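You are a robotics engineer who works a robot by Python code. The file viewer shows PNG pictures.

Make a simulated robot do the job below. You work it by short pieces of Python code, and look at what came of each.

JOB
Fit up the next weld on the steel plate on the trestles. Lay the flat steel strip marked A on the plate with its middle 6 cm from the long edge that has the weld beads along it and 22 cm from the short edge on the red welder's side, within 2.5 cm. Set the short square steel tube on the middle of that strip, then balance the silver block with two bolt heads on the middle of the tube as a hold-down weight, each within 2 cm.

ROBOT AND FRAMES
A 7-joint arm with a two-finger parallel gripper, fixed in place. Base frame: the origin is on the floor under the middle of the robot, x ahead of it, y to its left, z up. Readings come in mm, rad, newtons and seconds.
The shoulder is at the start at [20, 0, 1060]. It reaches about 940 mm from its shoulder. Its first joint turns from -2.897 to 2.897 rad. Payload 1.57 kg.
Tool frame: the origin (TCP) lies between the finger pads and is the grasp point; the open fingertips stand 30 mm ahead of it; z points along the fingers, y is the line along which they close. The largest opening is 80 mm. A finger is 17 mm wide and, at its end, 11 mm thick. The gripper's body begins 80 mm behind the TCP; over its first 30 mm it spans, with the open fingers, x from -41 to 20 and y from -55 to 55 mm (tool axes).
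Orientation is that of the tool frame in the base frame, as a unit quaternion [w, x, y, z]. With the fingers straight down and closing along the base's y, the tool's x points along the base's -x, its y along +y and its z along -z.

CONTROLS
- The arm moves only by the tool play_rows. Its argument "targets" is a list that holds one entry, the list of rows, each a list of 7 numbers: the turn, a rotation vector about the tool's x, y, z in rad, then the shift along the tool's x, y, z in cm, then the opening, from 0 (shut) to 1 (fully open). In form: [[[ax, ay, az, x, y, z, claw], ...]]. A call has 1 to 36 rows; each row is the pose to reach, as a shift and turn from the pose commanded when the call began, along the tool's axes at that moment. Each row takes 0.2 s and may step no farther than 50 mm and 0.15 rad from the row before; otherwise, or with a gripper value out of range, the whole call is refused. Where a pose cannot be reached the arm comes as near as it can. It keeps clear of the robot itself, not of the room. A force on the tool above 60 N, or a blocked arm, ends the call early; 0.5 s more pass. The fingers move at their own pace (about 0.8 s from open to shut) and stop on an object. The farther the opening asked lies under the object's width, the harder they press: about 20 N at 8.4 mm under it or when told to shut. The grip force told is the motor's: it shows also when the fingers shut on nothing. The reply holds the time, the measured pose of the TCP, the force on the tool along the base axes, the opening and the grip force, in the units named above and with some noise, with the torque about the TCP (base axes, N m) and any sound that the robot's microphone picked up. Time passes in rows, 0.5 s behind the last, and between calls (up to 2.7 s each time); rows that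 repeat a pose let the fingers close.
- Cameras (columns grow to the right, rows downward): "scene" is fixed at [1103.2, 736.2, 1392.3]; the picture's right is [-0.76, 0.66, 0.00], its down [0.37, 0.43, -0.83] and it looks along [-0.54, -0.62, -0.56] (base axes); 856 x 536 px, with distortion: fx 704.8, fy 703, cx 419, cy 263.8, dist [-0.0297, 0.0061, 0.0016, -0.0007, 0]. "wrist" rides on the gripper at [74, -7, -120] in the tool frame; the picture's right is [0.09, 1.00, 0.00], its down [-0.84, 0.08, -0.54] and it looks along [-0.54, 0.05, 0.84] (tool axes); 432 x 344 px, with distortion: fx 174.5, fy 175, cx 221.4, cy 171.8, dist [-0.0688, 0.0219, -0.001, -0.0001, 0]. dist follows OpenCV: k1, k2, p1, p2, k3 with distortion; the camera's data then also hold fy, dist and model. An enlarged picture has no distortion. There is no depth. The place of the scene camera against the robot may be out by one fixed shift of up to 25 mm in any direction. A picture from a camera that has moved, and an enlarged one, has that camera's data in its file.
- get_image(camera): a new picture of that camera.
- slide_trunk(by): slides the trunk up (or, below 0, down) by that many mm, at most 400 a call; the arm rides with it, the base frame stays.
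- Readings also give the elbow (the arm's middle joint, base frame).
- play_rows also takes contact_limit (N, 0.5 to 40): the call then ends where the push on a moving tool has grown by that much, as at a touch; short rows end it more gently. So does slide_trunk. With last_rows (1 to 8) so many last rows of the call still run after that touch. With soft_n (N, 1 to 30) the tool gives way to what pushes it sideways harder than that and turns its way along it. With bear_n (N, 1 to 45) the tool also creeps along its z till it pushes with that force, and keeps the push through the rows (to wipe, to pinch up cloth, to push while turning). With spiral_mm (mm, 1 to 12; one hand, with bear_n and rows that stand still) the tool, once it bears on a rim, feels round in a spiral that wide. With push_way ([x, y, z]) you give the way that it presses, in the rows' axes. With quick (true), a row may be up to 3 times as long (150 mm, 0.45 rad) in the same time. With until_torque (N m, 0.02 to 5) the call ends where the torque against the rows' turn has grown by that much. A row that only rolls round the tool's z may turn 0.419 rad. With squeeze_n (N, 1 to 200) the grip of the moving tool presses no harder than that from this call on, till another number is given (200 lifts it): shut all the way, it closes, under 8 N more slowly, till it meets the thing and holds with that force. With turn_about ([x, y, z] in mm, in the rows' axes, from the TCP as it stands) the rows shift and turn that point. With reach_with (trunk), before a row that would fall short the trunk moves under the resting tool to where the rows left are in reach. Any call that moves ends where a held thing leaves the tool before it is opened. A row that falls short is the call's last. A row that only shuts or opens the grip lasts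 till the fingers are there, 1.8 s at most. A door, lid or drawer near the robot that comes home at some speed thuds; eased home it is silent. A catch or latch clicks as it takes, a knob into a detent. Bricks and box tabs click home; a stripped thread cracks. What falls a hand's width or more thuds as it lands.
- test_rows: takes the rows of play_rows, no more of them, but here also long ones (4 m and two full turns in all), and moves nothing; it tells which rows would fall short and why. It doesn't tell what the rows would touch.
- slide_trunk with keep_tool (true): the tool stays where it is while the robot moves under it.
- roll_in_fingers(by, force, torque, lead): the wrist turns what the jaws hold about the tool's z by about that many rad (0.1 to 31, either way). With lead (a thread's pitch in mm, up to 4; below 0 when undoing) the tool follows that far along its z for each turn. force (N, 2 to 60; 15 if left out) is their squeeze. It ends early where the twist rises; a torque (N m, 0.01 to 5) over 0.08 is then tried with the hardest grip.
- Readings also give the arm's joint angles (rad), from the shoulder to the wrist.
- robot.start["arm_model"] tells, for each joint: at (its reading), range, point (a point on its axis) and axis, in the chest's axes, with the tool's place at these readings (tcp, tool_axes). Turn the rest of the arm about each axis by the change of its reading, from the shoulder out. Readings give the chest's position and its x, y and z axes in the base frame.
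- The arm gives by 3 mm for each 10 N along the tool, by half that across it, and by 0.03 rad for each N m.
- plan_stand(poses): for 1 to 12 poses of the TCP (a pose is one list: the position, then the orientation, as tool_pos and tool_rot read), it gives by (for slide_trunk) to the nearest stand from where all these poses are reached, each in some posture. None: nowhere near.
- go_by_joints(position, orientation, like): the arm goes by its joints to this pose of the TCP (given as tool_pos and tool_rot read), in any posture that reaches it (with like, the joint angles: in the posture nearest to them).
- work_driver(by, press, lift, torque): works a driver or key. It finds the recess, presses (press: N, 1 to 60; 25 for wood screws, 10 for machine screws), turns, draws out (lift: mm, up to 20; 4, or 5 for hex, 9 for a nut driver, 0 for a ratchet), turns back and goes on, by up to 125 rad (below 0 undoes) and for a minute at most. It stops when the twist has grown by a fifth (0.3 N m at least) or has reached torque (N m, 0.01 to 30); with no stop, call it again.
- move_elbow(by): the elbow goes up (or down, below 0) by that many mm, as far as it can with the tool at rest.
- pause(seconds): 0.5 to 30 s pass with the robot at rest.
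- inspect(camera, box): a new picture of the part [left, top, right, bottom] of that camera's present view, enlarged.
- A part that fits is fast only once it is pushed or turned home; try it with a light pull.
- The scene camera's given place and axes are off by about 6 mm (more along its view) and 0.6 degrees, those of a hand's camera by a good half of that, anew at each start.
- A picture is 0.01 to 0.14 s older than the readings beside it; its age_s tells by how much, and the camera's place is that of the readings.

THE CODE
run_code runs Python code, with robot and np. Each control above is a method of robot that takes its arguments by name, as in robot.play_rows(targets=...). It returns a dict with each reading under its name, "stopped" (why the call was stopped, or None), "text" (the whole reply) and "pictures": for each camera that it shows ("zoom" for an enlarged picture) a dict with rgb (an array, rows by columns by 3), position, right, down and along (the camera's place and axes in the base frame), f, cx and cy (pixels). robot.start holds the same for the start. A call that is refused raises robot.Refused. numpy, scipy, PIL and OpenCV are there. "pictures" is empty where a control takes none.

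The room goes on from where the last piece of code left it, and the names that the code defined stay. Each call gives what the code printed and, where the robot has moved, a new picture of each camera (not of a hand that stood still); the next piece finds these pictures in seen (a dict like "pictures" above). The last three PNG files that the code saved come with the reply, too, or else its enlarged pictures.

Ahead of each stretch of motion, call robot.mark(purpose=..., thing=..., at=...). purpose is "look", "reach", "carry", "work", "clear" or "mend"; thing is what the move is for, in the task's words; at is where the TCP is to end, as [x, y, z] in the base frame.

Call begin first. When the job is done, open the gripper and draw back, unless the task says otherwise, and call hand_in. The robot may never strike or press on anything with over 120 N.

Request:
begin()

```text
The code runs in /workdir/runs/start0.
t: 0.0
tool_pos: [519.9, 23.9, 1043.9]
tool_rot: [0.0, 0.0, 1.0, 0.0]
ft_force: [0.5, -0.1, 0.2]
wrist_torque: [-0.03, 0.01, 0.0]
grip_width: 80.0
finger_force: 0.1
joint angles: [-0.026, 0.38, 0.028, 1.616, -0.01, 1.145, 0.056]
elbow: [186.3, 3.7, 1382.7]
trunk travel left (down, up): [-75.0, 40.0]
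chest position: [-0.9, -0.7, 1060.6]
chest axes: [[1.0, 0.0, 0.0], [0.0, 1.0, 0.0], [0.0, 0.0, 1.0]]
at 0 s; pictures: scene, wrist
```

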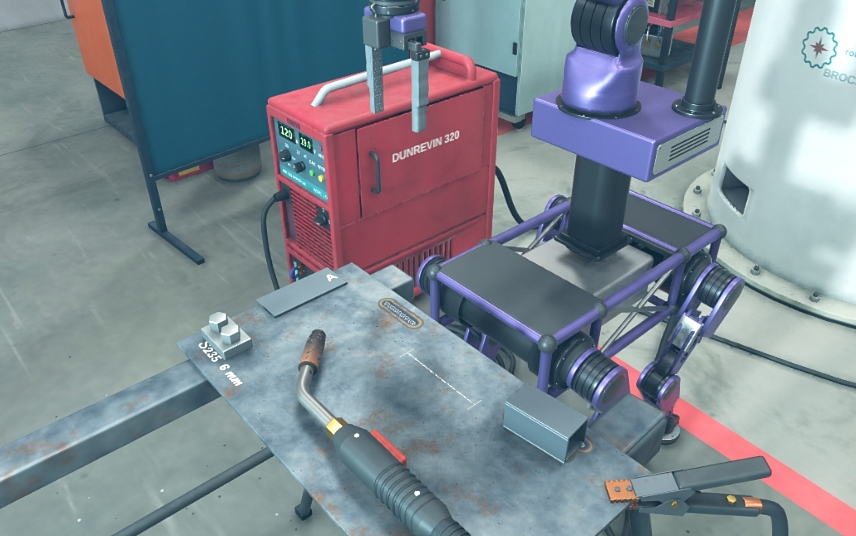

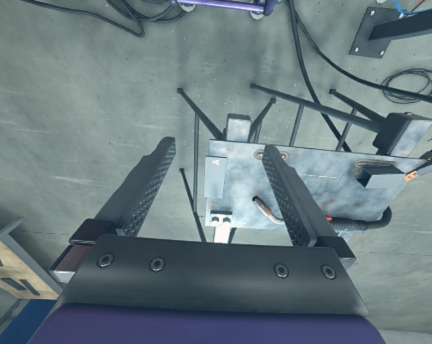

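```python
import numpy as np, cv2
from PIL import Image
print(robot.start.keys())
print({k:(v if k!='pictures' else None) for k,v in robot.start.items() if k not in('text',)})
for c,p in robot.start['pictures'].items():
    print(c,{k:v for k,v in p.items() if k!='rgb'})
Z={}
def zoom(name,cam,box):
    r=robot.inspect(camera=cam,box=box)
    p=r['pictures']['zoom']
    Z[name]=p
    print(name,p['rgb'].shape,{k:v for k,v in p.items() if k!='rgb'})
    Image.fromarray(p['rgb']).save(name+'.png')
    return p
zoom('s_strip','scene',[240,245,380,335])
zoom('s_block','scene',[160,290,300,400])
zoom('s_tube','scene',[480,370,640,480])
```

```text
dict_keys(['stopped', 'text', 't', 'tool_pos', 'tool_rot', 'ft_force', 'wrist_torque', 'grip_width', 'finger_force', 'joint angles', 'elbow', 'trunk travel left (down, up)', 'chest position', 'chest axes', 'pictures', 'arm_model'])
{'stopped': None, 't': 0.0, 'tool_pos': [519.9, 23.9, 1043.9], 'tool_rot': [0.0, 0.0, 1.0, 0.0], 'ft_force': [0.5, -0.1, 0.2], 'wrist_torque': [-0.03, 0.01, 0.0], 'grip_width': 80.0, 'finger_force': 0.1, 'joint angles': [-0.026, 0.38, 0.028, 1.616, -0.01, 1.145, 0.056], 'elbow': [186.3, 3.7, 1382.7], 'trunk travel left (down, up)': [-75.0, 40.0], 'chest position': [-0.9, -0.7, 1060.6], 'chest axes': [[1.0, 0.0, 0.0], [0.0, 1.0, 0.0], [0.0, 0.0, 1.0]], 'pictures': None, 'arm_model': {'at': [-0.02635, 0.38066, 0.02723, 1.61617, -0.011, 1.14511, 0.0562], 'range': [[-2.86234, 2.86234], [-1.46608, 2.05949], [-2.56563, 2.56563], [0.03491, 2.56563], [-2.86234, 2.86234], [-2.00713, 2.00713], [-3.00197, 3.00197]], 'point': [[20.0, 0.0, -150.0], [20.0, 0.0, 0.0], [60.1, 1.1, 100.3], [187.1, 5.4, 320.9], [303.8, 11.6, 307.4], [520.2, 23.7, 209.1], [520.2, 23.7, 139.1]], 'axis': [[0.0, 0.0, -1.0], [-0.0264, 0.9997,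 0.0], [0.3714, 0.0098, 0.9284], [-0.0516, 0.9986, 0.0101], [0.9093, 0.0511, -0.4131], [-0.0562, 0.9984, 0.0], [-0.0001, 0.0, -1.0]], 'slides': [False, False, False, False, False, False, False], 'tcp': [520.2, 23.7, -15.9], 'tool_axes': [[-1.0, 0.0, 0.0001], [0.0, 1.0, 0.0], [-0.0001, 0.0, -1.0]]}}
scene {'position': array([1103.2,  736.2, 1392.3]), 'right': array([-0.755 ,  0.6557,  0.    ]), 'down': array([ 0.37  ,  0.426 , -0.8256]), 'along': array([-0.5414, -0.6234, -0.5642]), 'f': 704.8, 'cx': 419.0, 'cy': 263.8, 'fy': 703.0, 'dist': array([-0.0297,  0.0061,  0.0016, -0.0007,  0.    ]), 'model': 'radial', 'age_s': 0.093}
wrist {'position': array([ 447. ,   16.7, 1164.9]), 'right': array([-0.092 ,  0.9958, -0.0019]), 'down': array([0.8368, 0.0783, 0.5417]), 'along': array([ 0.5396,  0.0483, -0.8405]), 'f': 174.5, 'cx': 221.4, 'cy': 171.8, 'fy': 175.0, 'dist': array([-0.0688,  0.0219, -0.001 , -0.0001,  0.    ]), 'model': 'radial', 'age_s': 0.098}
s_strip (537, 856, 3) {'position': array([1103.2,  736.2, 1392.3]), 'right': array([-0.755 ,  0.6557,  0.    ]), 'down': array([ 0.37  ,  0.426 , -0.8256]), 'along': array([-0.5414, -0.6234, -0.5642]), 'f': 4184.7, 'cx': 1075.9, 'cy': 112.6, 'age_s': 0.093}
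s_block (537, 856, 3) {'position': array([1103.2,  736.2, 1392.3]), 'right': array([-0.755 ,  0.6557,  0.    ]), 'down': array([ 0.37  ,  0.426 , -0.8256]), 'along': array([-0.5414, -0.6234, -0.5642]), 'f': 3417.0, 'cx': 1346.6, 'cy': -127.2, 'age_s': 0.093}
s_tube (537, 856, 3) {'position': array([1103.2,  736.2, 1392.3]), 'right': array([-0.755 ,  0.6557,  0.    ]), 'down': array([ 0.37  ,  0.426 , -0.8256]), 'along': array([-0.5414, -0.6234, -0.5642]), 'f': 3404.2, 'cx': -256.2, 'cy': -514.6, 'age_s': 0.093}
at 0 s; pictures: s_strip.png, s_block.png, s_tube.png
```

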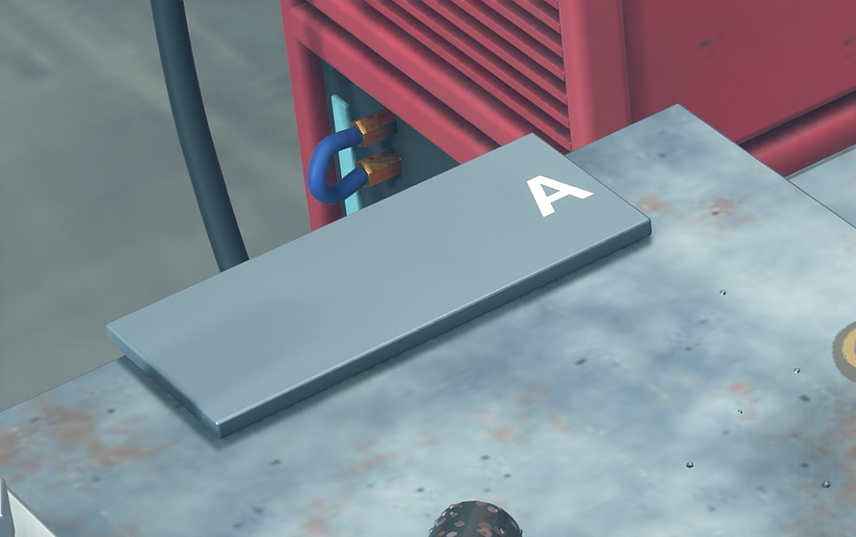

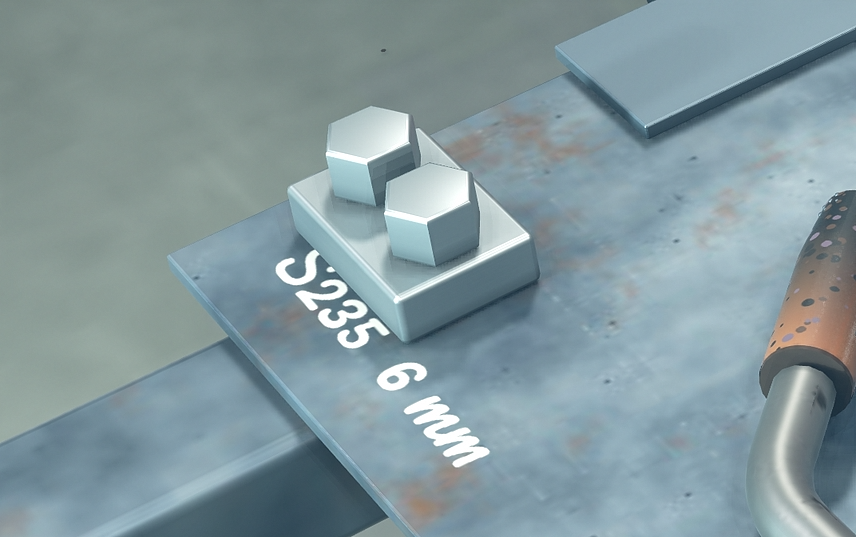

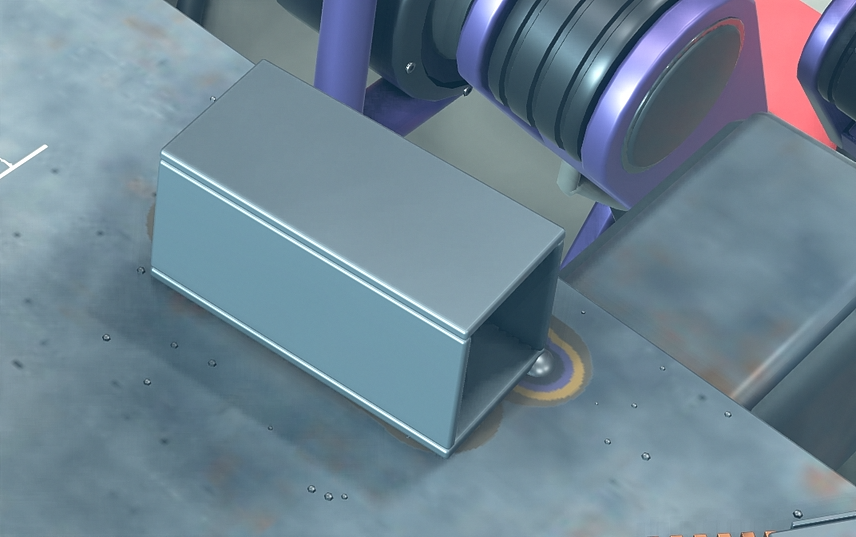

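```python
zoom('w_plate','wrist',[190,110,432,260])
zoom('w_left','wrist',[190,130,290,230])
zoom('s_mid','scene',[300,250,560,440])
```

```text
w_plate (343, 432, 3) {'position': array([ 447. ,   16.7, 1164.9]), 'right': array([-0.092 ,  0.9958, -0.0019]), 'down': array([0.8368, 0.0783, 0.5417]), 'along': array([ 0.5396,  0.0483, -0.8405]), 'f': 295.8, 'cx': 54.2, 'cy': 147.4, 'age_s': 0.098}
w_left (343, 432, 3) {'position': array([ 447. ,   16.7, 1164.9]), 'right': array([-0.092 ,  0.9958, -0.0019]), 'down': array([0.8368, 0.0783, 0.5417]), 'along': array([ 0.5396,  0.0483, -0.8405]), 'f': 590.3, 'cx': 151.3, 'cy': 142.7, 'age_s': 0.098}
s_mid (537, 856, 3) {'position': array([1103.2,  736.2, 1392.3]), 'right': array([-0.755 ,  0.6557,  0.    ]), 'down': array([ 0.37  ,  0.426 , -0.8256]), 'along': array([-0.5414, -0.6234, -0.5642]), 'f': 1981.1, 'cx': 396.7, 'cy': 38.9, 'age_s': 0.093}
at 0 s; pictures: w_plate.png, w_left.png, s_mid.png
```

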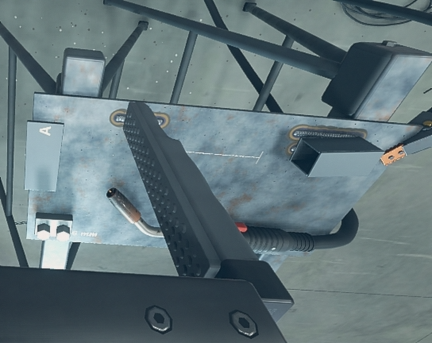

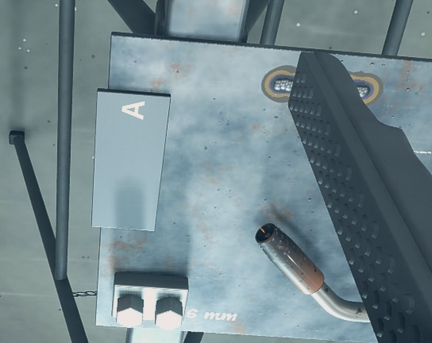

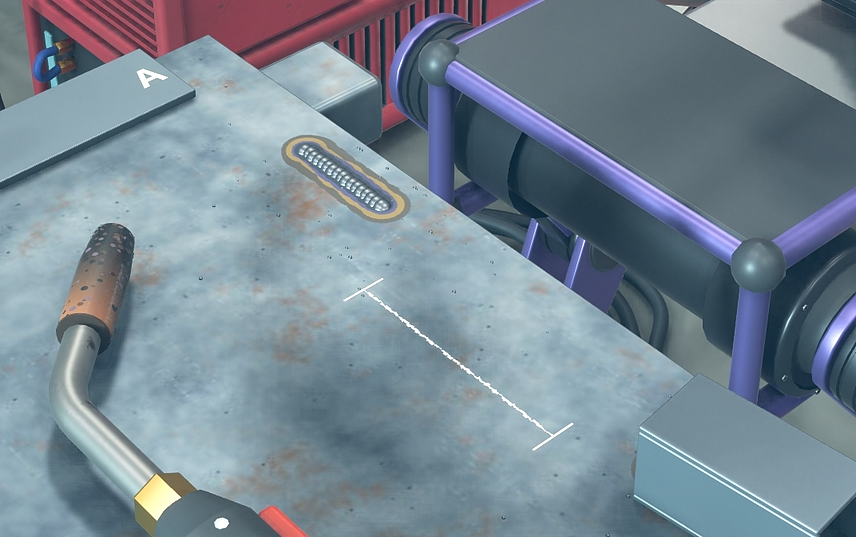

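```python
zoom('w_right','wrist',[335,130,432,230])
zoom('s_far','scene',[460,380,720,536])
zoom('s_all','scene',[150,230,700,536])
```

```text
w_right (343, 432, 3) {'position': array([ 447. ,   16.7, 1164.9]), 'right': array([-0.092 ,  0.9958, -0.0019]), 'down': array([0.8368, 0.0783, 0.5417]), 'along': array([ 0.5396,  0.0483, -0.8405]), 'f': 567.7, 'cx': -330.5, 'cy': 142.3, 'age_s': 0.098}
s_far (537, 856, 3) {'position': array([1103.2,  736.2, 1392.3]), 'right': array([-0.755 ,  0.6557,  0.    ]), 'down': array([ 0.37  ,  0.426 , -0.8256]), 'along': array([-0.5414, -0.6234, -0.5642]), 'f': 2295.6, 'cx': -133.8, 'cy': -369.2, 'age_s': 0.093}
s_all (537, 856, 3) {'position': array([1103.2,  736.2, 1392.3]), 'right': array([-0.755 ,  0.6557,  0.    ]), 'down': array([ 0.37  ,  0.426 , -0.8256]), 'along': array([-0.5414, -0.6234, -0.5642]), 'f': 1088.8, 'cx': 418.0, 'cy': 104.5, 'age_s': 0.093}
at 0 s; pictures: w_right.png, s_far.png, s_all.png
```

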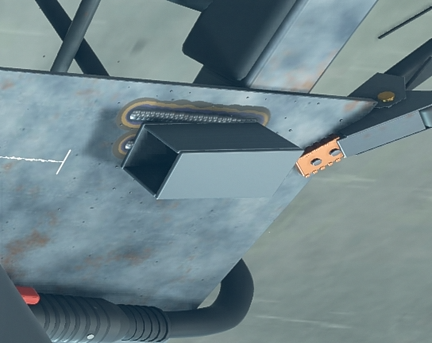

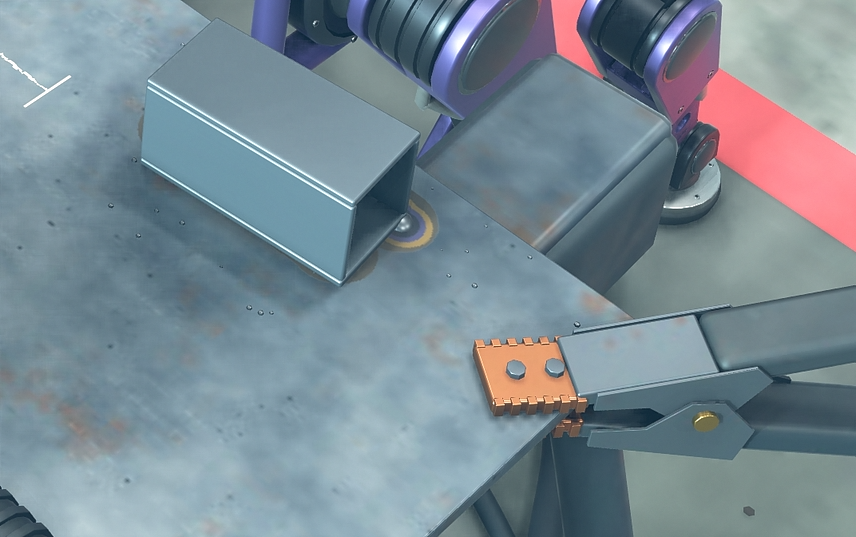

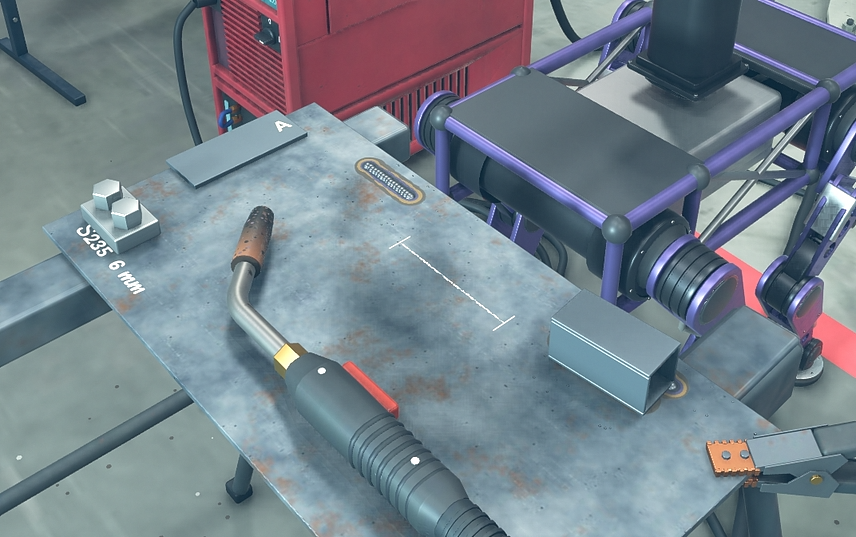

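```python
def ray(p,uv):
    u,v=uv
    if 'dist' in p and p.get('dist') is not None:
        K=np.array([[p['f'],0,p['cx']],[0,p['fy'],p['cy']],[0,0,1]])
        x,y=cv2.undistortPoints(np.array([[[u,v]]],float),K,np.array(p['dist']))[0,0]
    else:
        x,y=(u-p['cx'])/p['f'],(v-p['cy'])/p['f']
    d=x*p['right']+y*p['down']+p['along']
    return np.array(p['position'],float),d/np.linalg.norm(d)
def tri(*obs):
    A=np.zeros((3,3));b=np.zeros(3);R=[]
    for p,uv in obs:
        o,d=ray(p,uv);M=np.eye(3)-np.outer(d,d);A+=M;b+=M@o;R.append((o,M))
    X=np.linalg.solve(A,b)
    return X,[round(float(np.linalg.norm(M@(X-o))),1) for o,M in R]
def onz(p,uv,z):
    o,d=ray(p,uv);return o+d*(z-o[2])/d[2]
def proj(p,X):
    q=np.array(X,float)-p['position'];x,y,z=q@p['right'],q@p['down'],q@p['along']
    if 'dist' in p and p.get('dist') is not None:
        K=np.array([[p['f'],0,p['cx']],[0,p['fy'],p['cy']],[0,0,1]])
        return cv2.projectPoints(np.array([[x,y,z]]),np.zeros(3),np.zeros(3),K,np.array(p['dist']))[0][0,0]
    return np.array([p['cx']+p['f']*x/z,p['cy']+p['f']*y/z])
np.set_printoptions(precision=1,suppress=True)
C={'plate0':(('s_strip',(678,104)),('w_left',(111,33))),
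'plate1':(('s_block',(167,257)),('w_left',(97,325))),
'st0':(('s_strip',(533,133)),('w_left',(97,91))),
'st1':(('s_strip',(651,219)),('w_left',(170,96))),
'st2':(('s_strip',(218,424)),('w_left',(155,230))),
'st3':(('s_strip',(107,326)),('w_left',(92,226))),
'chalk2':(('s_mid',(553,436)),('w_right',(63,162))),
'tu0':(('s_tube',(264,60)),('w_right',(178,153))),
'tu1':(('s_tube',(162,151)),('w_right',(156,199))),
'tu2':(('s_tube',(468,335)),('w_right',(301,198))),
'bolt0':(('s_block',(371,132)),('w_left',(129,316))),
'bolt1':(('s_block',(430,190)),('w_left',(170,319))),
}
for k,v in C.items():
    print(k,*tri(*[(Z[n],uv) for n,uv in v]))
for n in ['w_left','w_right']:
    Image.fromarray(Z[n]['rgb']).resize((1296,1029),Image.BICUBIC).save(n+'_big.png')
```

```text
plate0 [601.4   3.3 792.1] [0.3, 0.3]
plate1 [886.7   7.2 796.5] [1.4, 1.4]
st0 [642.   -3.2 798.5] [1.1, 1.1]
st1 [641.7  47.4 799. ] [0.3, 0.3]
st2 [763.8  48.8 800.7] [0.6, 0.6]
st3 [764.   -1.7 800.1] [1.5, 1.5]
chalk2 [673.  343.1 799.9] [3.0, 3.0]
tu0 [633.6 382.7 839.4] [2.6, 2.6]
tu1 [673.1 388.4 840.5] [3.2, 3.2]
tu2 [661.4 473.4 847.7] [10.5, 10.5]
bolt0 [835.5  34.1 828.1] [1.2, 1.2]
bolt1 [835.7  68.  829.1] [0.4, 0.4]
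at 0 s; pictures: w_left_big.png, w_right_big.png
```

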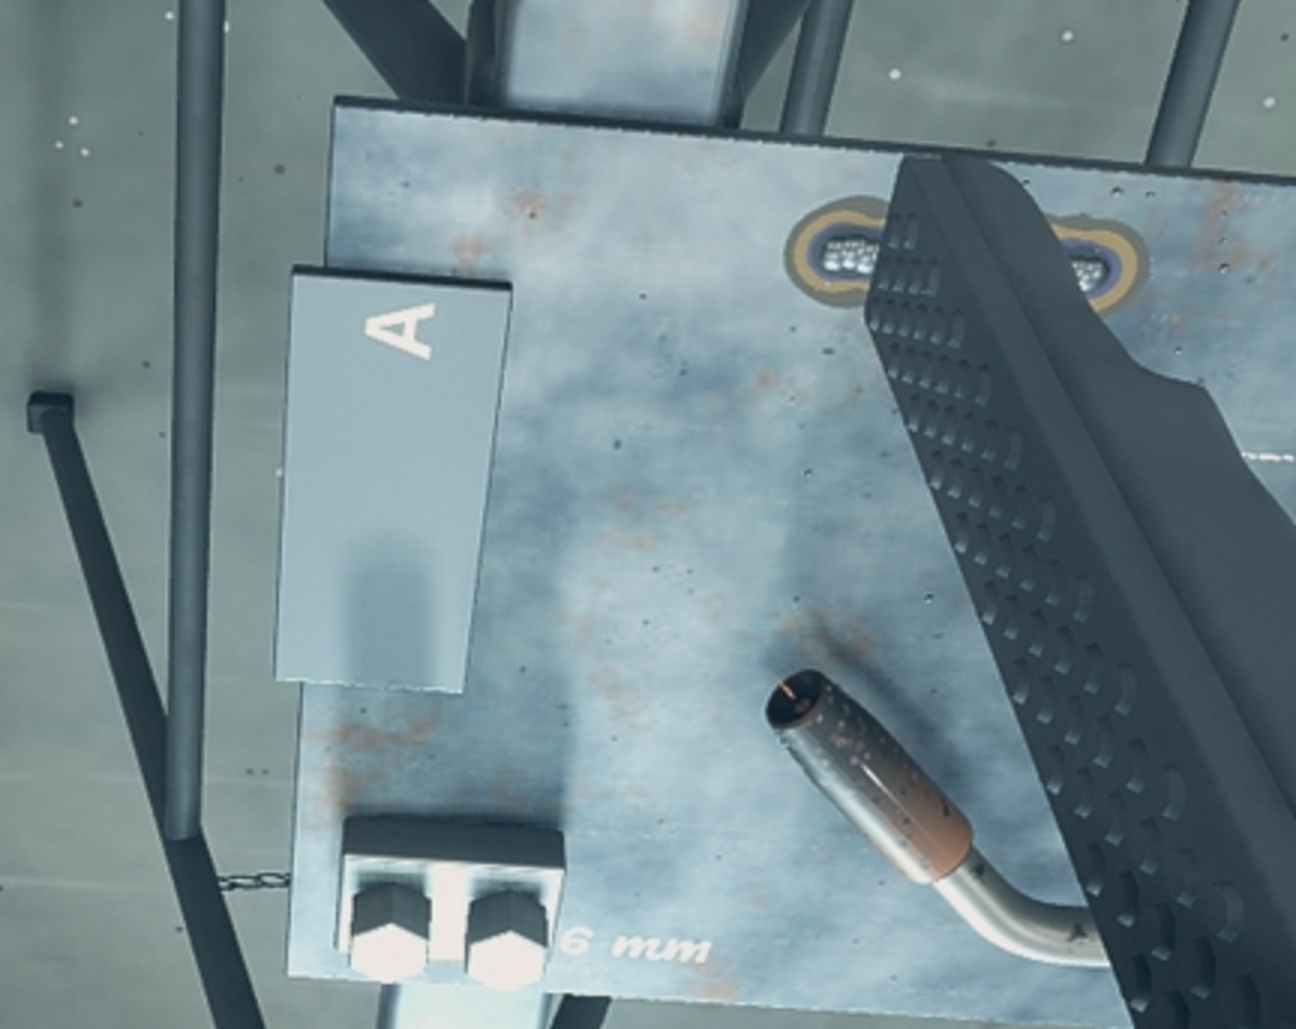

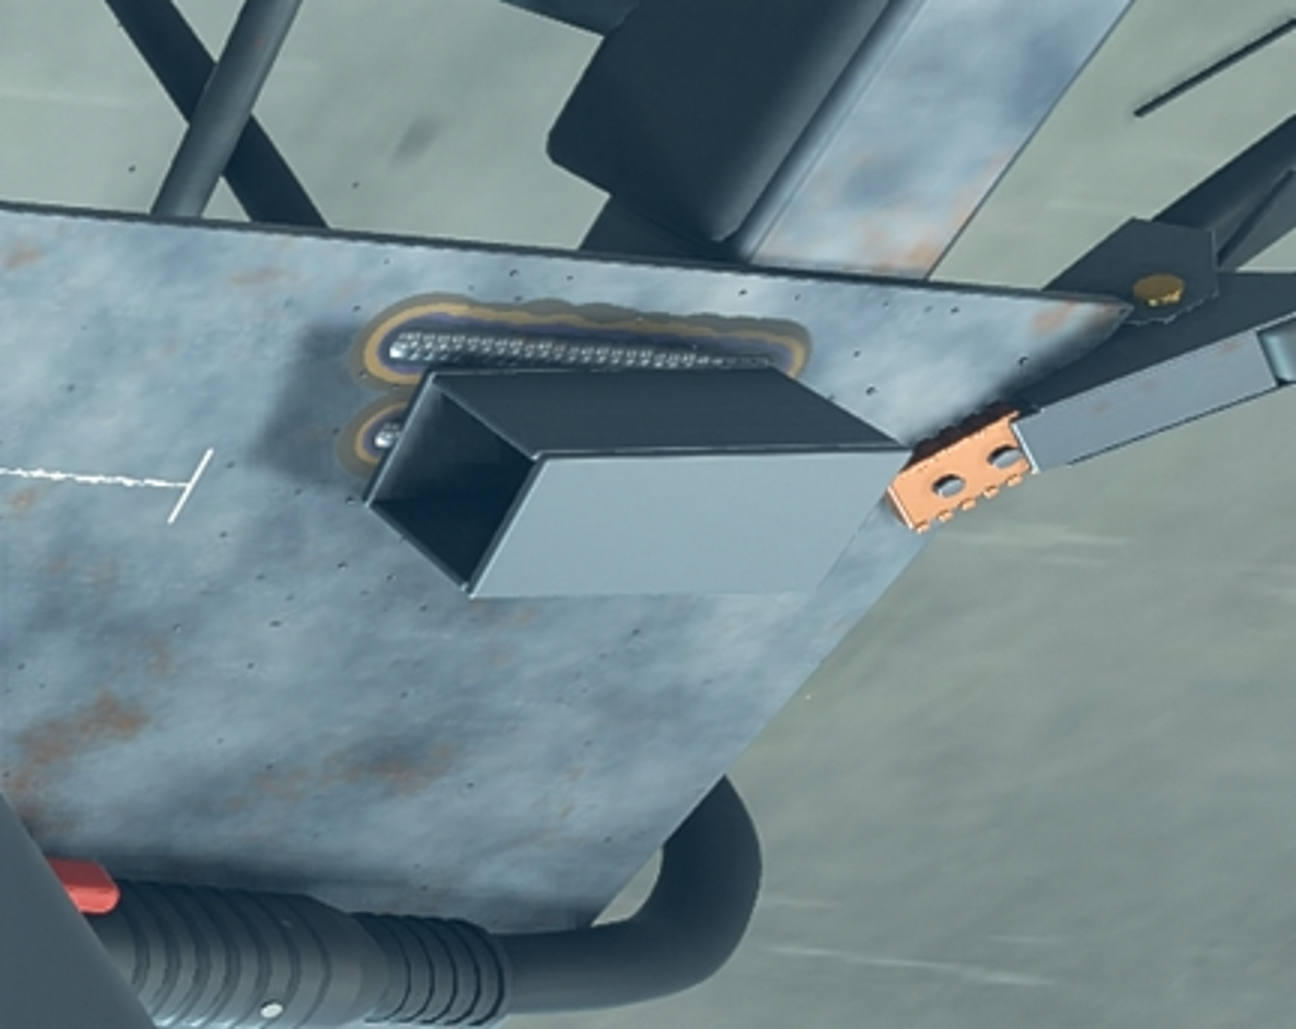

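```python
C.update({
'plate0':(('s_strip',(678,104)),('w_left',(335/3-.33,106/3-.33))),
'plate1':(('s_block',(167,257)),('w_left',(289/3-.33,975/3-.33))),
'st0':(('s_strip',(533,133)),('w_left',(293/3-.33,275/3-.33))),
'st1':(('s_strip',(651,219)),('w_left',(511/3-.33,291/3-.33))),
'st2':(('s_strip',(218,424)),('w_left',(464/3-.33,692/3-.33))),
'st3':(('s_strip',(107,326)),('w_left',(275/3-.33,680/3-.33))),
'chalk2':(('s_mid',(553,436)),('w_right',(191/3-.33,486/3-.33))),
'tu0':(('s_tube',(264,60)),('w_right',(538/3-.33,460/3-.33))),
'tu1':(('s_tube',(162,151)),('w_right',(471/3-.33,596/3-.33))),
'tu2':(('s_tube',(468,335)),('w_right',(815/3-.33,592/3-.33))),
'tu3':(('s_tube',(565,231)),('w_right',(910/3-.33,450/3-.33))),
'tu1b':(('s_tube',(151,274)),('w_right',(367/3-.33,503/3-.33))),
})
for k,v in C.items():
    print(k,*tri(*[(Z[n],uv) for n,uv in v]))
p=zoom('s_grip','scene',[330,0,470,140])
im=p['rgb'].copy()
T=np.array(robot.start['tool_pos'])
for s in (1,-1):
    for dx in (-8.5,8.5):
        for dy in (40,51):
            u=proj(p,T+[dx,s*dy,-30]);cv2.circle(im,tuple(np.round(u).astype(int)),2,(255,255,0),-1)
Image.fromarray(im).save('g.png')
```

```text
plate0 [602.2   3.9 792.9] [0.6, 0.6]
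plate1 [886.6   6.3 796.1] [1.6, 1.6]
st0 [642.2  -3.  798.7] [1.1, 1.1]
st1 [641.9  47.5 799.3] [0.4, 0.4]
st2 [763.9  48.5 800.7] [0.9, 0.9]
st3 [764.1  -2.  800.2] [1.8, 1.8]
chalk2 [672.8 343.2 799.9] [3.2, 3.2]
tu0 [633.6 383.  839.7] [2.9, 2.9]
tu1 [672.7 388.4 840.4] [3.5, 3.5]
tu2 [663.2 467.8 841.3] [3.9, 3.9]
bolt0 [835.5  34.1 828.1] [1.2, 1.2]
bolt1 [835.7  68.  829.1] [0.4, 0.4]
tu3 [623.  462.4 840.7] [4.2, 4.2]
tu1b [672.9 389.2 801.5] [3.7, 3.7]
s_grip (537, 856, 3) {'position': array([1103.2,  736.2, 1392.3]), 'right': array([-0.8,  0.7,  0. ]), 'down': array([ 0.4,  0.4, -0.8]), 'along': array([-0.5, -0.6, -0.6]), 'f': 2667.0, 'cx': 500.0, 'cy': 1007.0, 'age_s': 0.093}
at 0 s; pictures: s_grip.png, g.png
```

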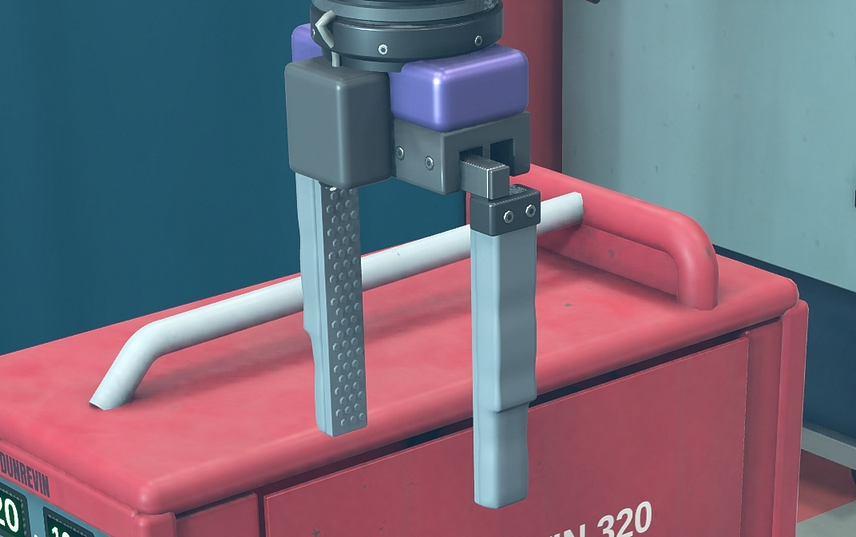

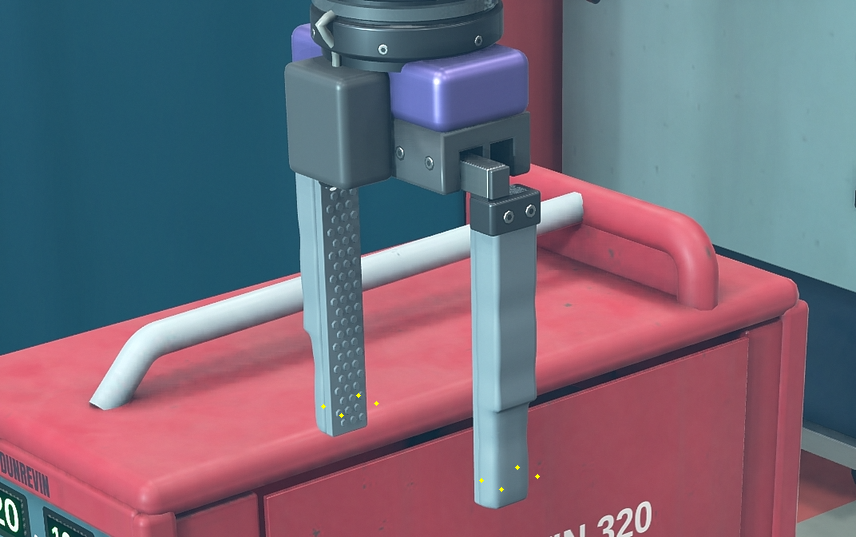

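```python
from scipy.spatial.transform import Rotation as Rot, Slerp
from scipy.optimize import least_squares
np.set_printoptions(precision=2,suppress=True)
def q2R(q): return Rot.from_quat([q[1],q[2],q[3],q[0]]).as_matrix()
def R2q(R):
    x,y,z,w=Rot.from_matrix(R).as_quat();return [float(w),float(x),float(y),float(z)]
R0=q2R(robot.start['tool_rot']);T0=np.array(robot.start['tool_pos'])
zoom('w_tips','wrist',[140,115,300,185])
zoom('s_block2','scene',[190,300,270,370])
zoom('w_block','wrist',[195,195,255,240])
p=Z['w_tips'];im=cv2.resize(p['rgb'],None,fx=3,fy=3,interpolation=cv2.INTER_CUBIC)
for s in (1,-1):
    for dx in (-8.5,8.5):
        for dy in (40,51):
            u=proj(p,T0+[dx,s*dy,-30]);cv2.circle(im,tuple(np.round(u*3+1).astype(int)),2,(255,255,0),-1)
Image.fromarray(im).save('w_tips.png')
Image.fromarray(Z['w_block']['rgb']).resize((1296,1029),Image.BICUBIC).save('w_block.png')
```

```text
w_tips (343, 432, 3) {'position': array([ 447. ,   16.7, 1164.9]), 'right': array([-0.09,  1.  , -0.  ]), 'down': array([0.84, 0.08, 0.54]), 'along': array([ 0.54,  0.05, -0.84]), 'f': 461.8, 'cx': 219.6, 'cy': 230.0, 'age_s': 0.098}
s_block2 (537, 856, 3) {'position': array([1103.2,  736.2, 1392.3]), 'right': array([-0.76,  0.66,  0.  ]), 'down': array([ 0.37,  0.43, -0.83]), 'along': array([-0.54, -0.62, -0.56]), 'f': 5378.2, 'cx': 1872.9, 'cy': -276.9, 'age_s': 0.093}
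w_block (343, 432, 3) {'position': array([ 447. ,   16.7, 1164.9]), 'right': array([-0.09,  1.  , -0.  ]), 'down': array([0.84, 0.08, 0.54]), 'along': array([ 0.54,  0.05, -0.84]), 'f': 1241.2, 'cx': 189.8, 'cy': -156.4, 'age_s': 0.098}
at 0 s; pictures: s_block2.png, w_tips.png, w_block.png
```

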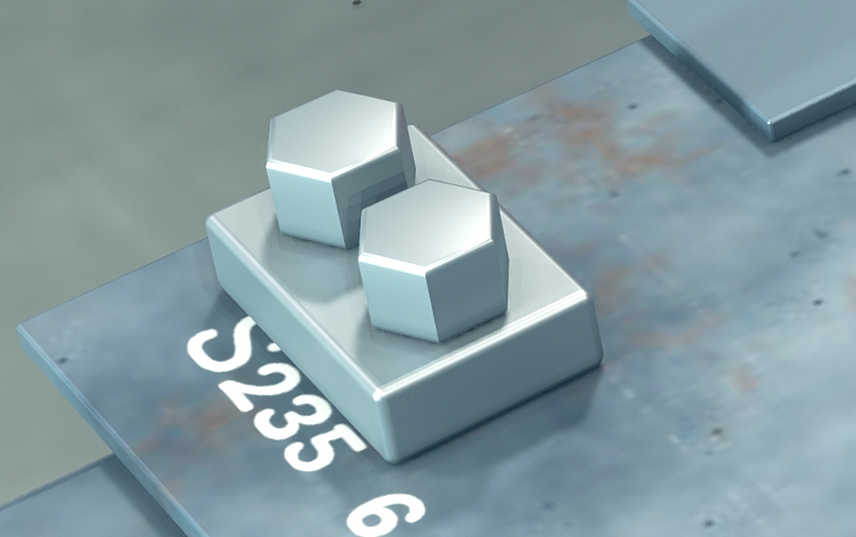

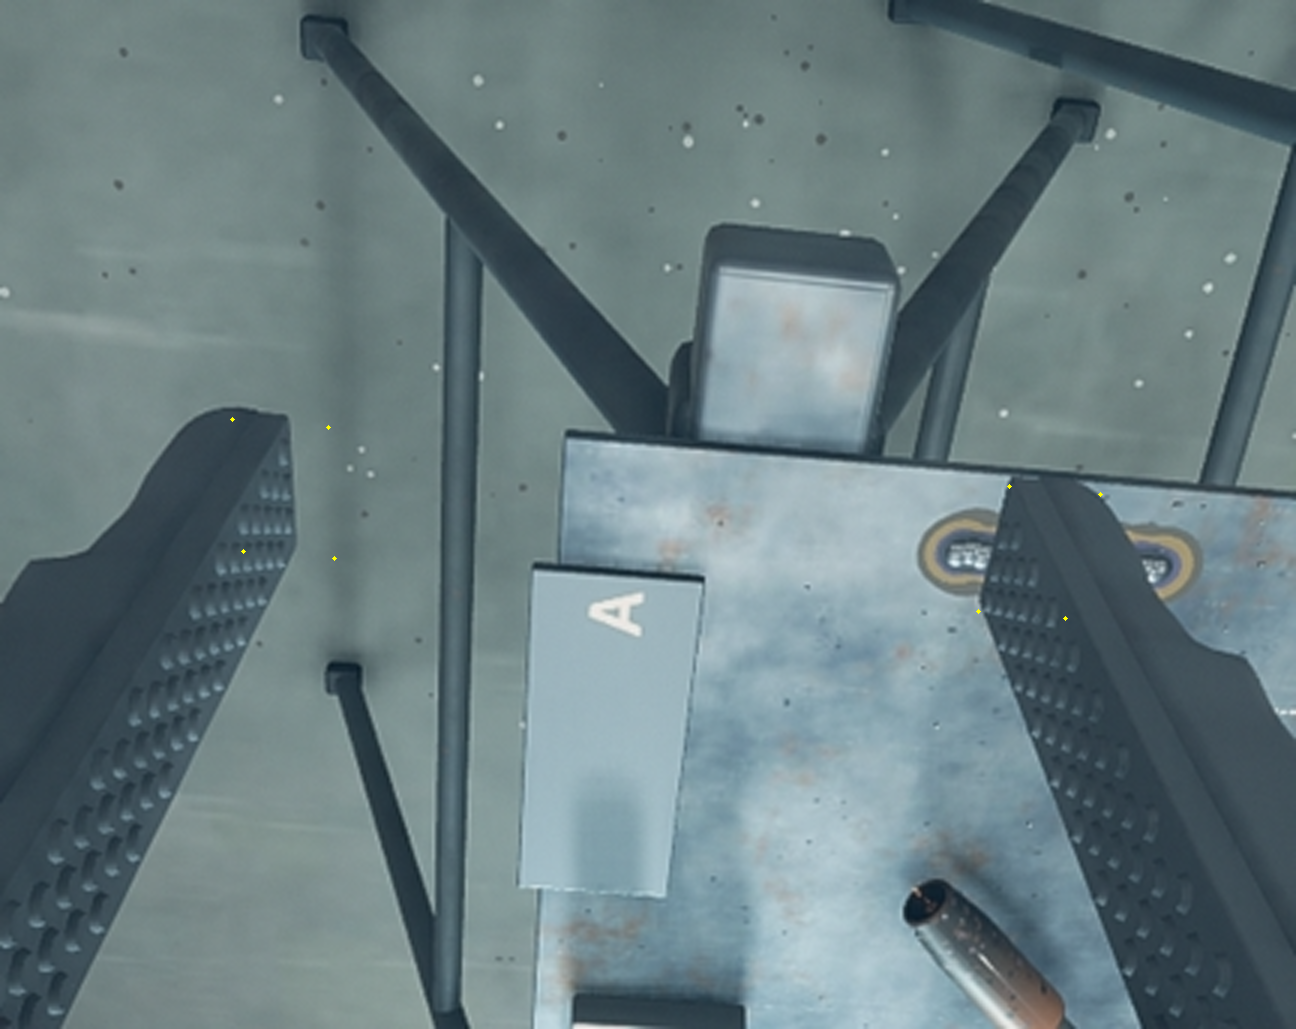

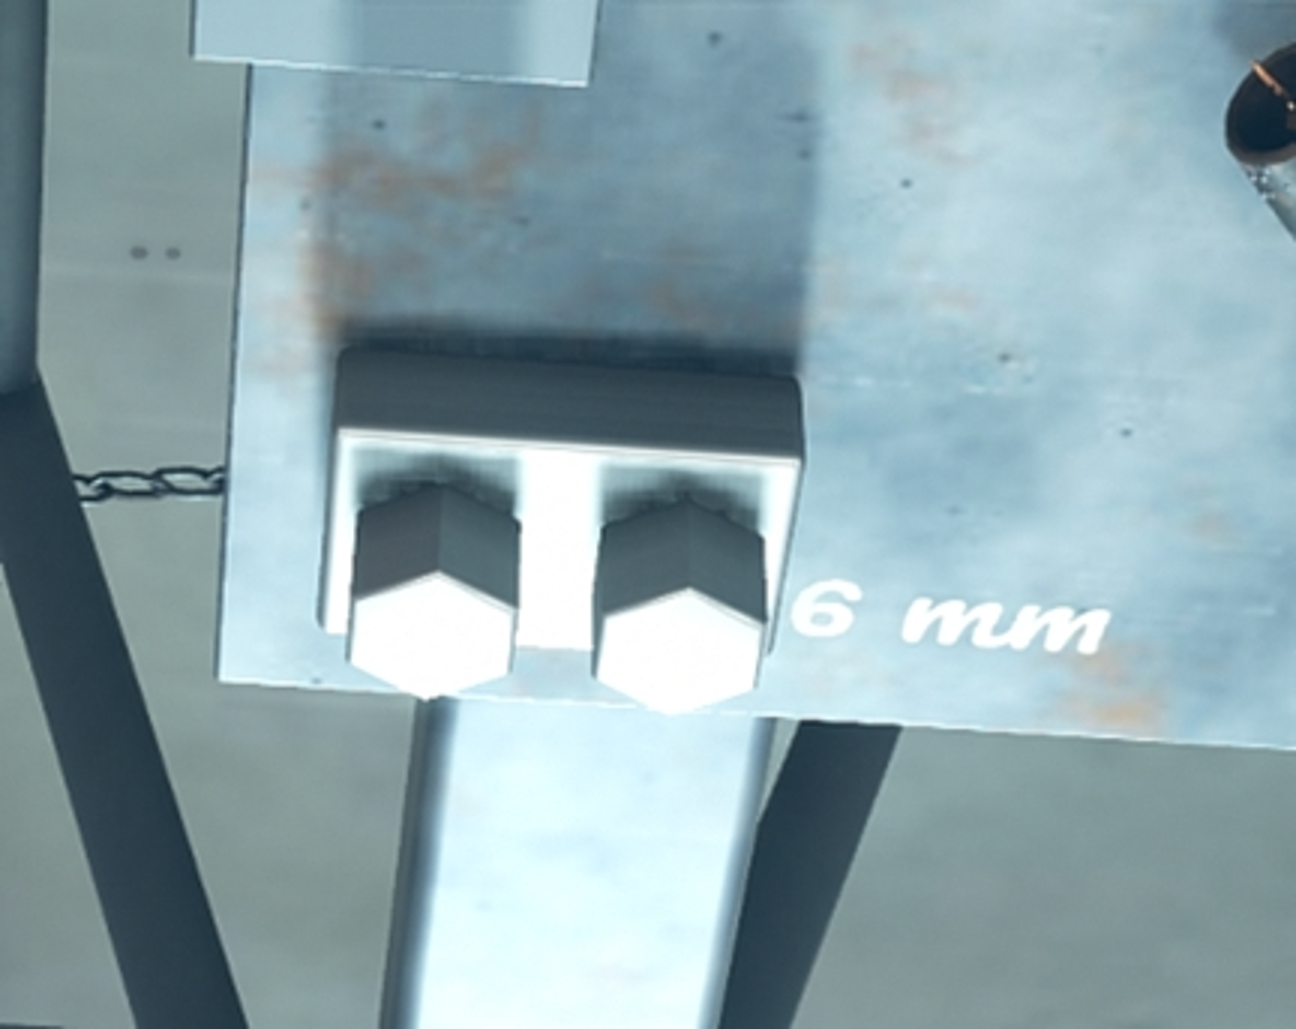

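```python
POSE={n:(T0,R0) for n in Z}     # tool pose of each picture
def b3(u,v): return (u/3-1/3,v/3-1/3)
OBS=[]
for k,v in C.items():
    for n,uv in v: OBS.append((k,n,uv))
OBS=[o for o in OBS if not(o[0].startswith('bolt'))]
OBS+=[('bolt0','s_block2',(335,133)),('bolt0','w_block',b3(433,636)),('bolt1','s_block2',(428,226)),('bolt1','w_block',b3(679,652)),
('bl0','s_block2',(413,123)),('bl0','w_block',b3(335,430)),('bl1','s_block2',(591,292)),('bl1','w_block',b3(803,459)),
('bl2','s_block2',(380,397)),('bl3','s_block2',(204,220)),('bl3','w_block',b3(321,632)),
('bl1b','s_block2',(605,362)),('bl1b','w_block',b3(801,376)),('bl2b','s_block2',(393,468)),
('chalk1','s_mid',(363,290)),('bead0','s_mid',(300,149)),('bead1','s_mid',(389,209)),('bead0','w_left',b3(824,253)),('bead1','w_left',b3(1108,273)),
('edge1','s_mid',(660,353)),('edge2','s_far',(630,315)),('edge2','w_right',b3(1131,308)),('st1b','s_strip',(651,234)),('st2b','s_strip',(220,438)),('tu2b','s_tube',(447,458))]
LEVEL={'plate':['plate0','plate1','chalk1','chalk2','edge1','edge2','bl1b','bl2b','st1b','st2b','bead0','bead1'],'strip':['st0','st1','st2','st3'],'tube':['tu0','tu1','tu2','tu3'],'blk':['bl0','bl1','bl2','bl3'],'bolt':['bolt0','bolt1']}
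VERT=[('st1','st1b'),('st2','st2b'),('tu1','tu1b'),('tu2','tu2b'),('bl1','bl1b'),('bl2','bl2b')]
# tool-frame tips: (sx, sy, outer?) picture, uv, opening
TIPS=[((-1,-1,0),'s_grip',(333,436),80),((1,-1,0),'s_grip',(367,426),80),((-1,1,0),'s_grip',(476,502),80),
((1,-1,0),'w_tips',b3(288,415),80),((-1,-1,0),'w_tips',b3(296,546),80),((1,1,0),'w_tips',b3(1012,478),80),((-1,1,0),'w_tips',b3(979,602),80)]
ZFIX={}
def corr(n,x,p=None,pose=None):
    p=dict(p if p is not None else Z[n])
    if n[0]=='s': dp=x[0:3];dR=Rot.from_rotvec(x[3:6]).as_matrix()
    else:
        T,R=pose if pose is not None else POSE[n];dp=R@x[6:9];dR=Rot.from_rotvec(R@x[9:12]).as_matrix()
    p['position']=p['position']+dp
    for a in('right','down','along'):p[a]=dR@p[a]
    return p
def bundle(verbose=True):
    global X,P
    names=sorted({o[0] for o in OBS});ix={k:i for i,k in enumerate(names)}
    init=[]
    for k in names:
        ob=[(Z[n],uv) for kk,n,uv in OBS if kk==k]
        init.append(tri(*ob)[0] if len({tuple(np.round(p['position'])) for p,_ in ob})>1 else onz(*ob[0],800))
    def f(v,show=False):
        x=v[:15];pts=v[15:].reshape(-1,3);cams={n:corr(n,x) for n in {o[1] for o in OBS}|{t[1] for t in TIPS}}
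        r=[x[0:3]/10,x[3:6]/0.008,x[6:9]/2.5,x[9:12]/0.005,x[12:15]/np.array([1.,1.5,1.])]
        for k,n,uv in OBS:
            c=cams[n];d=np.linalg.norm(pts[ix[k]]-c['position']);s=max(1.,0.5*c['f']/d)
            e=(proj(c,pts[ix[k]])-uv)/s;r.append(e)
            if show and np.abs(e).max()>1.5:print(k,n,e)
        for (sx,sy,_),n,uv,op in TIPS:
            T,R=POSE[n];Q=T+R@np.array([sx*(8.5+x[12]),sy*(op/2+x[13]),30+x[14]]);c=cams[n];d=np.linalg.norm(Q-c['position'])
            e=(proj(c,Q)-uv)/max(1,0.7*c['f']/d);r.append(e)
            if show and np.abs(e).max()>1.5:print('tip',sx,sy,n,e)
        for g,l in LEVEL.items():
            z=np.array([pts[ix[k],2] for k in l]);r.append((z-z.mean())/0.5)
            if g in ZFIX: r.append([(z.mean()-ZFIX[g])/0.5])
        for a,b in VERT:r.append((pts[ix[a],:2]-pts[ix[b],:2])/0.7)
        return np.concatenate(r)
    s=least_squares(f,np.r_[np.zeros(15),np.ravel(init)],x_scale='jac',loss='soft_l1')
    f(s.x,True);X=s.x[:15];P={k:s.x[15:].reshape(-1,3)[ix[k]] for k in names}
    if verbose:
        print('scene',X[:3],np.degrees(X[3:6]),'wrist',X[6:9],np.degrees(X[9:12]),'tip',X[12:15],'cost',s.cost)
        for k in names:print(k,P[k])
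bundle()
```

```text
tu0 s_tube [-1.62  0.13]
tu0 w_right [ 1.68 -0.52]
edge2 w_right [-4.69  0.16]
scene [-2.86  8.29  1.67] [-0.6   0.04  0.15] wrist [-1.95  3.71  2.61] [ 0.4  -0.16  0.16] tip [-0.24  1.44 -0.28] cost 14.851893985614105
bead0 [626.57 117.15 802.27]
bead1 [624.8  182.46 802.54]
bl0 [813.63  19.09 817.77]
bl1 [813.24  80.45 817.81]
bl1b [813.23  80.67 802.71]
bl2 [852.45  80.7  817.73]
bl2b [852.61  80.64 802.5 ]
bl3 [853.02  19.36 817.61]
bolt0 [832.97  33.79 834.17]
bolt1 [833.02  66.03 834.04]
chalk1 [671.33 218.77 802.5 ]
chalk2 [670.64 339.99 802.44]
edge1 [601.11 335.05 802.5 ]
edge2 [599.98 533.4  802.69]
plate0 [600.63   4.86 802.44]
plate1 [883.6    5.71 802.21]
st0 [639.92  -2.32 807.29]
st1 [639.54  47.18 807.2 ]
st1b [639.55  47.08 802.55]
st2 [760.66  47.43 807.08]
st2b [760.61  47.27 802.61]
st3 [760.88  -2.08 807.14]
tu0 [631.54 380.01 841.52]
tu1 [670.51 385.5  841.71]
tu1b [670.76 385.78 803.18]
tu2 [661.28 465.13 841.61]
tu2b [661.29 465.11 802.88]
tu3 [621.63 459.91 841.47]
at 0 s; pictures: none, as the robot has not moved
```

```python
RD=q2R([0,0,1,0])
def ori(yaw=0,tilt=0):
    # yaw about base z (deg); tilt leans the fingers toward the yawed +x
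    return Rot.from_euler('z',yaw,degrees=True).as_matrix()@Rot.from_euler('y',-tilt,degrees=True).as_matrix()@RD
CMD=[T0.copy(),R0.copy(),1.0]
def to_rows(poses,base=None):
    T,R=(base or CMD)[:2];rows=[]
    for t,r,c in poses:
        rows.append([float(a) for a in np.r_[Rot.from_matrix(R.T@r).as_rotvec(),R.T@(np.array(t)-T)/10,np.clip(c,0,1)]])
    return rows
def path(wps,vmax=40,wmax=0.12,blend=30,start=None):
    """smooth path from the commanded pose through waypoints (pos,R,claw); corners rounded, eased at both ends"""
    W=[tuple(start or CMD)]+list(wps)
    L=[max(np.linalg.norm(np.array(b[0])-a[0]),Rot.from_matrix(a[1].T@b[1]).magnitude()*vmax/wmax,1e-3) for a,b in zip(W,W[1:])]
    S=np.r_[0,np.cumsum(L)]
    pos=np.array([w[0] for w in W],float);rv=np.array([Rot.from_matrix(W[0][1].T@w[1]).as_rotvec() for w in W]);cl=np.array([w[2] for w in W])
    sl=Slerp(S,Rot.from_matrix([w[1] for w in W]))
    def at(s):
        b=min(blend,s,S[-1]-s);ss=np.clip(s+np.linspace(-b,b,21),0,S[-1])
        return np.array([np.interp(ss,S,pos[:,i]).mean() for i in range(3)]),sl(ss).mean().as_matrix(),float(np.interp(s,S,cl))
    for N in range(2,200):
        u=(np.arange(N)+.5)/N;ramp=min(.5,3.0/N)
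        v=np.sin(np.clip(np.minimum(u,1-u)/ramp,0,1)*np.pi/2)**1.3;v=v/v.sum()*S[-1]
        if v.max()<=vmax:break
    return [at(min(s,S[-1])) for s in np.cumsum(v)]
LAST={}
def play(poses,**kw):
    global LAST
    r=robot.play_rows(targets=[to_rows(poses)],**kw);LAST=r
    if r['stopped'] : CMD[:]=[np.array(r['tool_pos']),q2R(r['tool_rot']),poses[-1][2]]
    else: CMD[:]=[np.array(poses[-1][0],float),poses[-1][1],poses[-1][2]]
    print(r['text']);print('pos err',np.array(r['tool_pos'])-poses[-1][0],'rot err deg',np.degrees(Rot.from_matrix(q2R(r['tool_rot'])@poses[-1][1].T).as_rotvec()))
    return r
def test(poses):
    print(robot.test_rows(targets=[to_rows(poses)])['text'])
print(ori(0,35)[:,2],ori(97,40)[:,2])
for nm,t,r in [('strip',[700,22.5,832],ori()),('place',[660.5,225,833],ori(90)),
   *[('tube%d'%a,[647,415,836],ori(96.8,a)) for a in (25,30,35,40,45)],
   *[('tube-%d'%a,[647,415,836],ori(96.8-180,-a)) for a in (30,40)],
   *[('block%d'%a,[833-30*np.sin(np.radians(a))+3,50,835],ori(0,a)) for a in (25,30,35,40)]]:
    print(nm,round(np.linalg.norm(np.array(t)-225*r[:,2]-[19,0,1060])),robot.plan_stand(poses=[list(map(float,t))+R2q(r)])['text'])
```

```text
[ 0.57  0.   -0.82] [-0.08  0.64 -0.77]
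strip 681 by: None
place 680 by: None
tube25 715 by: None
tube30 710 by: None
tube35 705 by: None
tube40 702 by: None
tube45 699 by: None
tube-30 710 by: None
tube-40 702 by: None
block25 711 by: None
block30 692 by: None
block35 674 by: 0.0
block40 657 by: 0.0
at 0 s; pictures: scene, wrist
```

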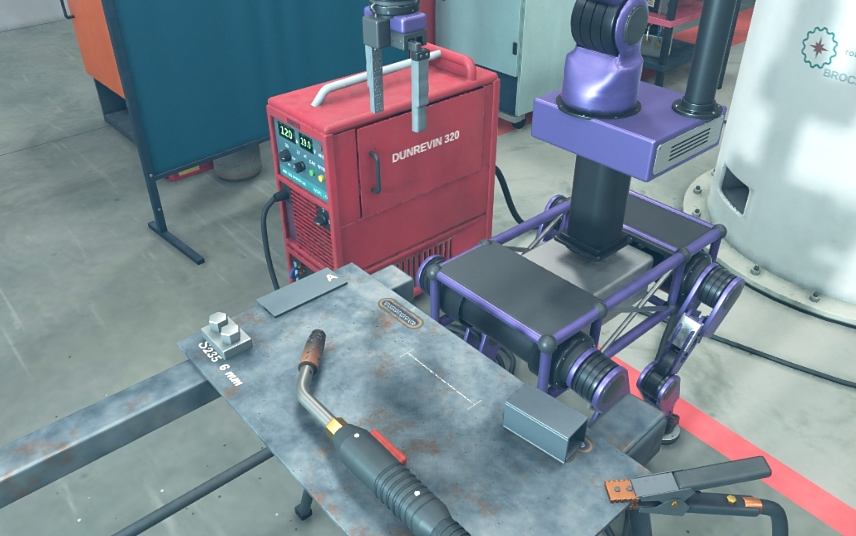

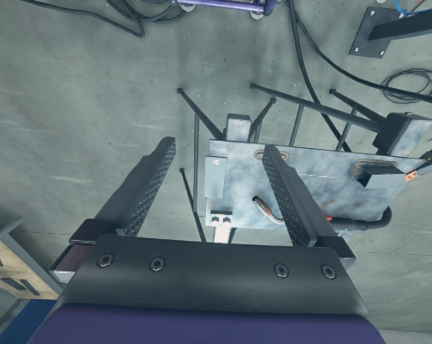

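```python
for nm,t,r in [('strip',[700,22.5,832],ori()),('strip10',[695,22.5,832],ori(0,10)),('place',[660.5,225,833],ori(90)),('place10',[660.5,220,833],ori(90,10)),
   *[('tube%d'%a,[647,415,836],ori(96.8,a)) for a in (25,30,35,40,45,50)],
   *[('block%d'%a,[833-30*np.sin(np.radians(a))+3,50,835],ori(0,a)) for a in (25,30,35)]]:
    print(nm,round(np.linalg.norm(np.array(t)-225*r[:,2]-[19,0,1060])));test([(np.array(t),r,1)])
```

```text
strip 681
every row is in reach
strip10 637
every row is in reach
place 680
every row is in reach
place10 667
every row is in reach
tube25 715
every row is in reach
tube30 710
every row is in reach
tube35 705
every row is in reach
tube40 702
every row is in reach
tube45 699
every row is in reach
tube50 697
every row is in reach
block25 711
every row is in reach
block30 692
every row is in reach
block35 674
every row is in reach
at 0 s; pictures: scene, wrist
```

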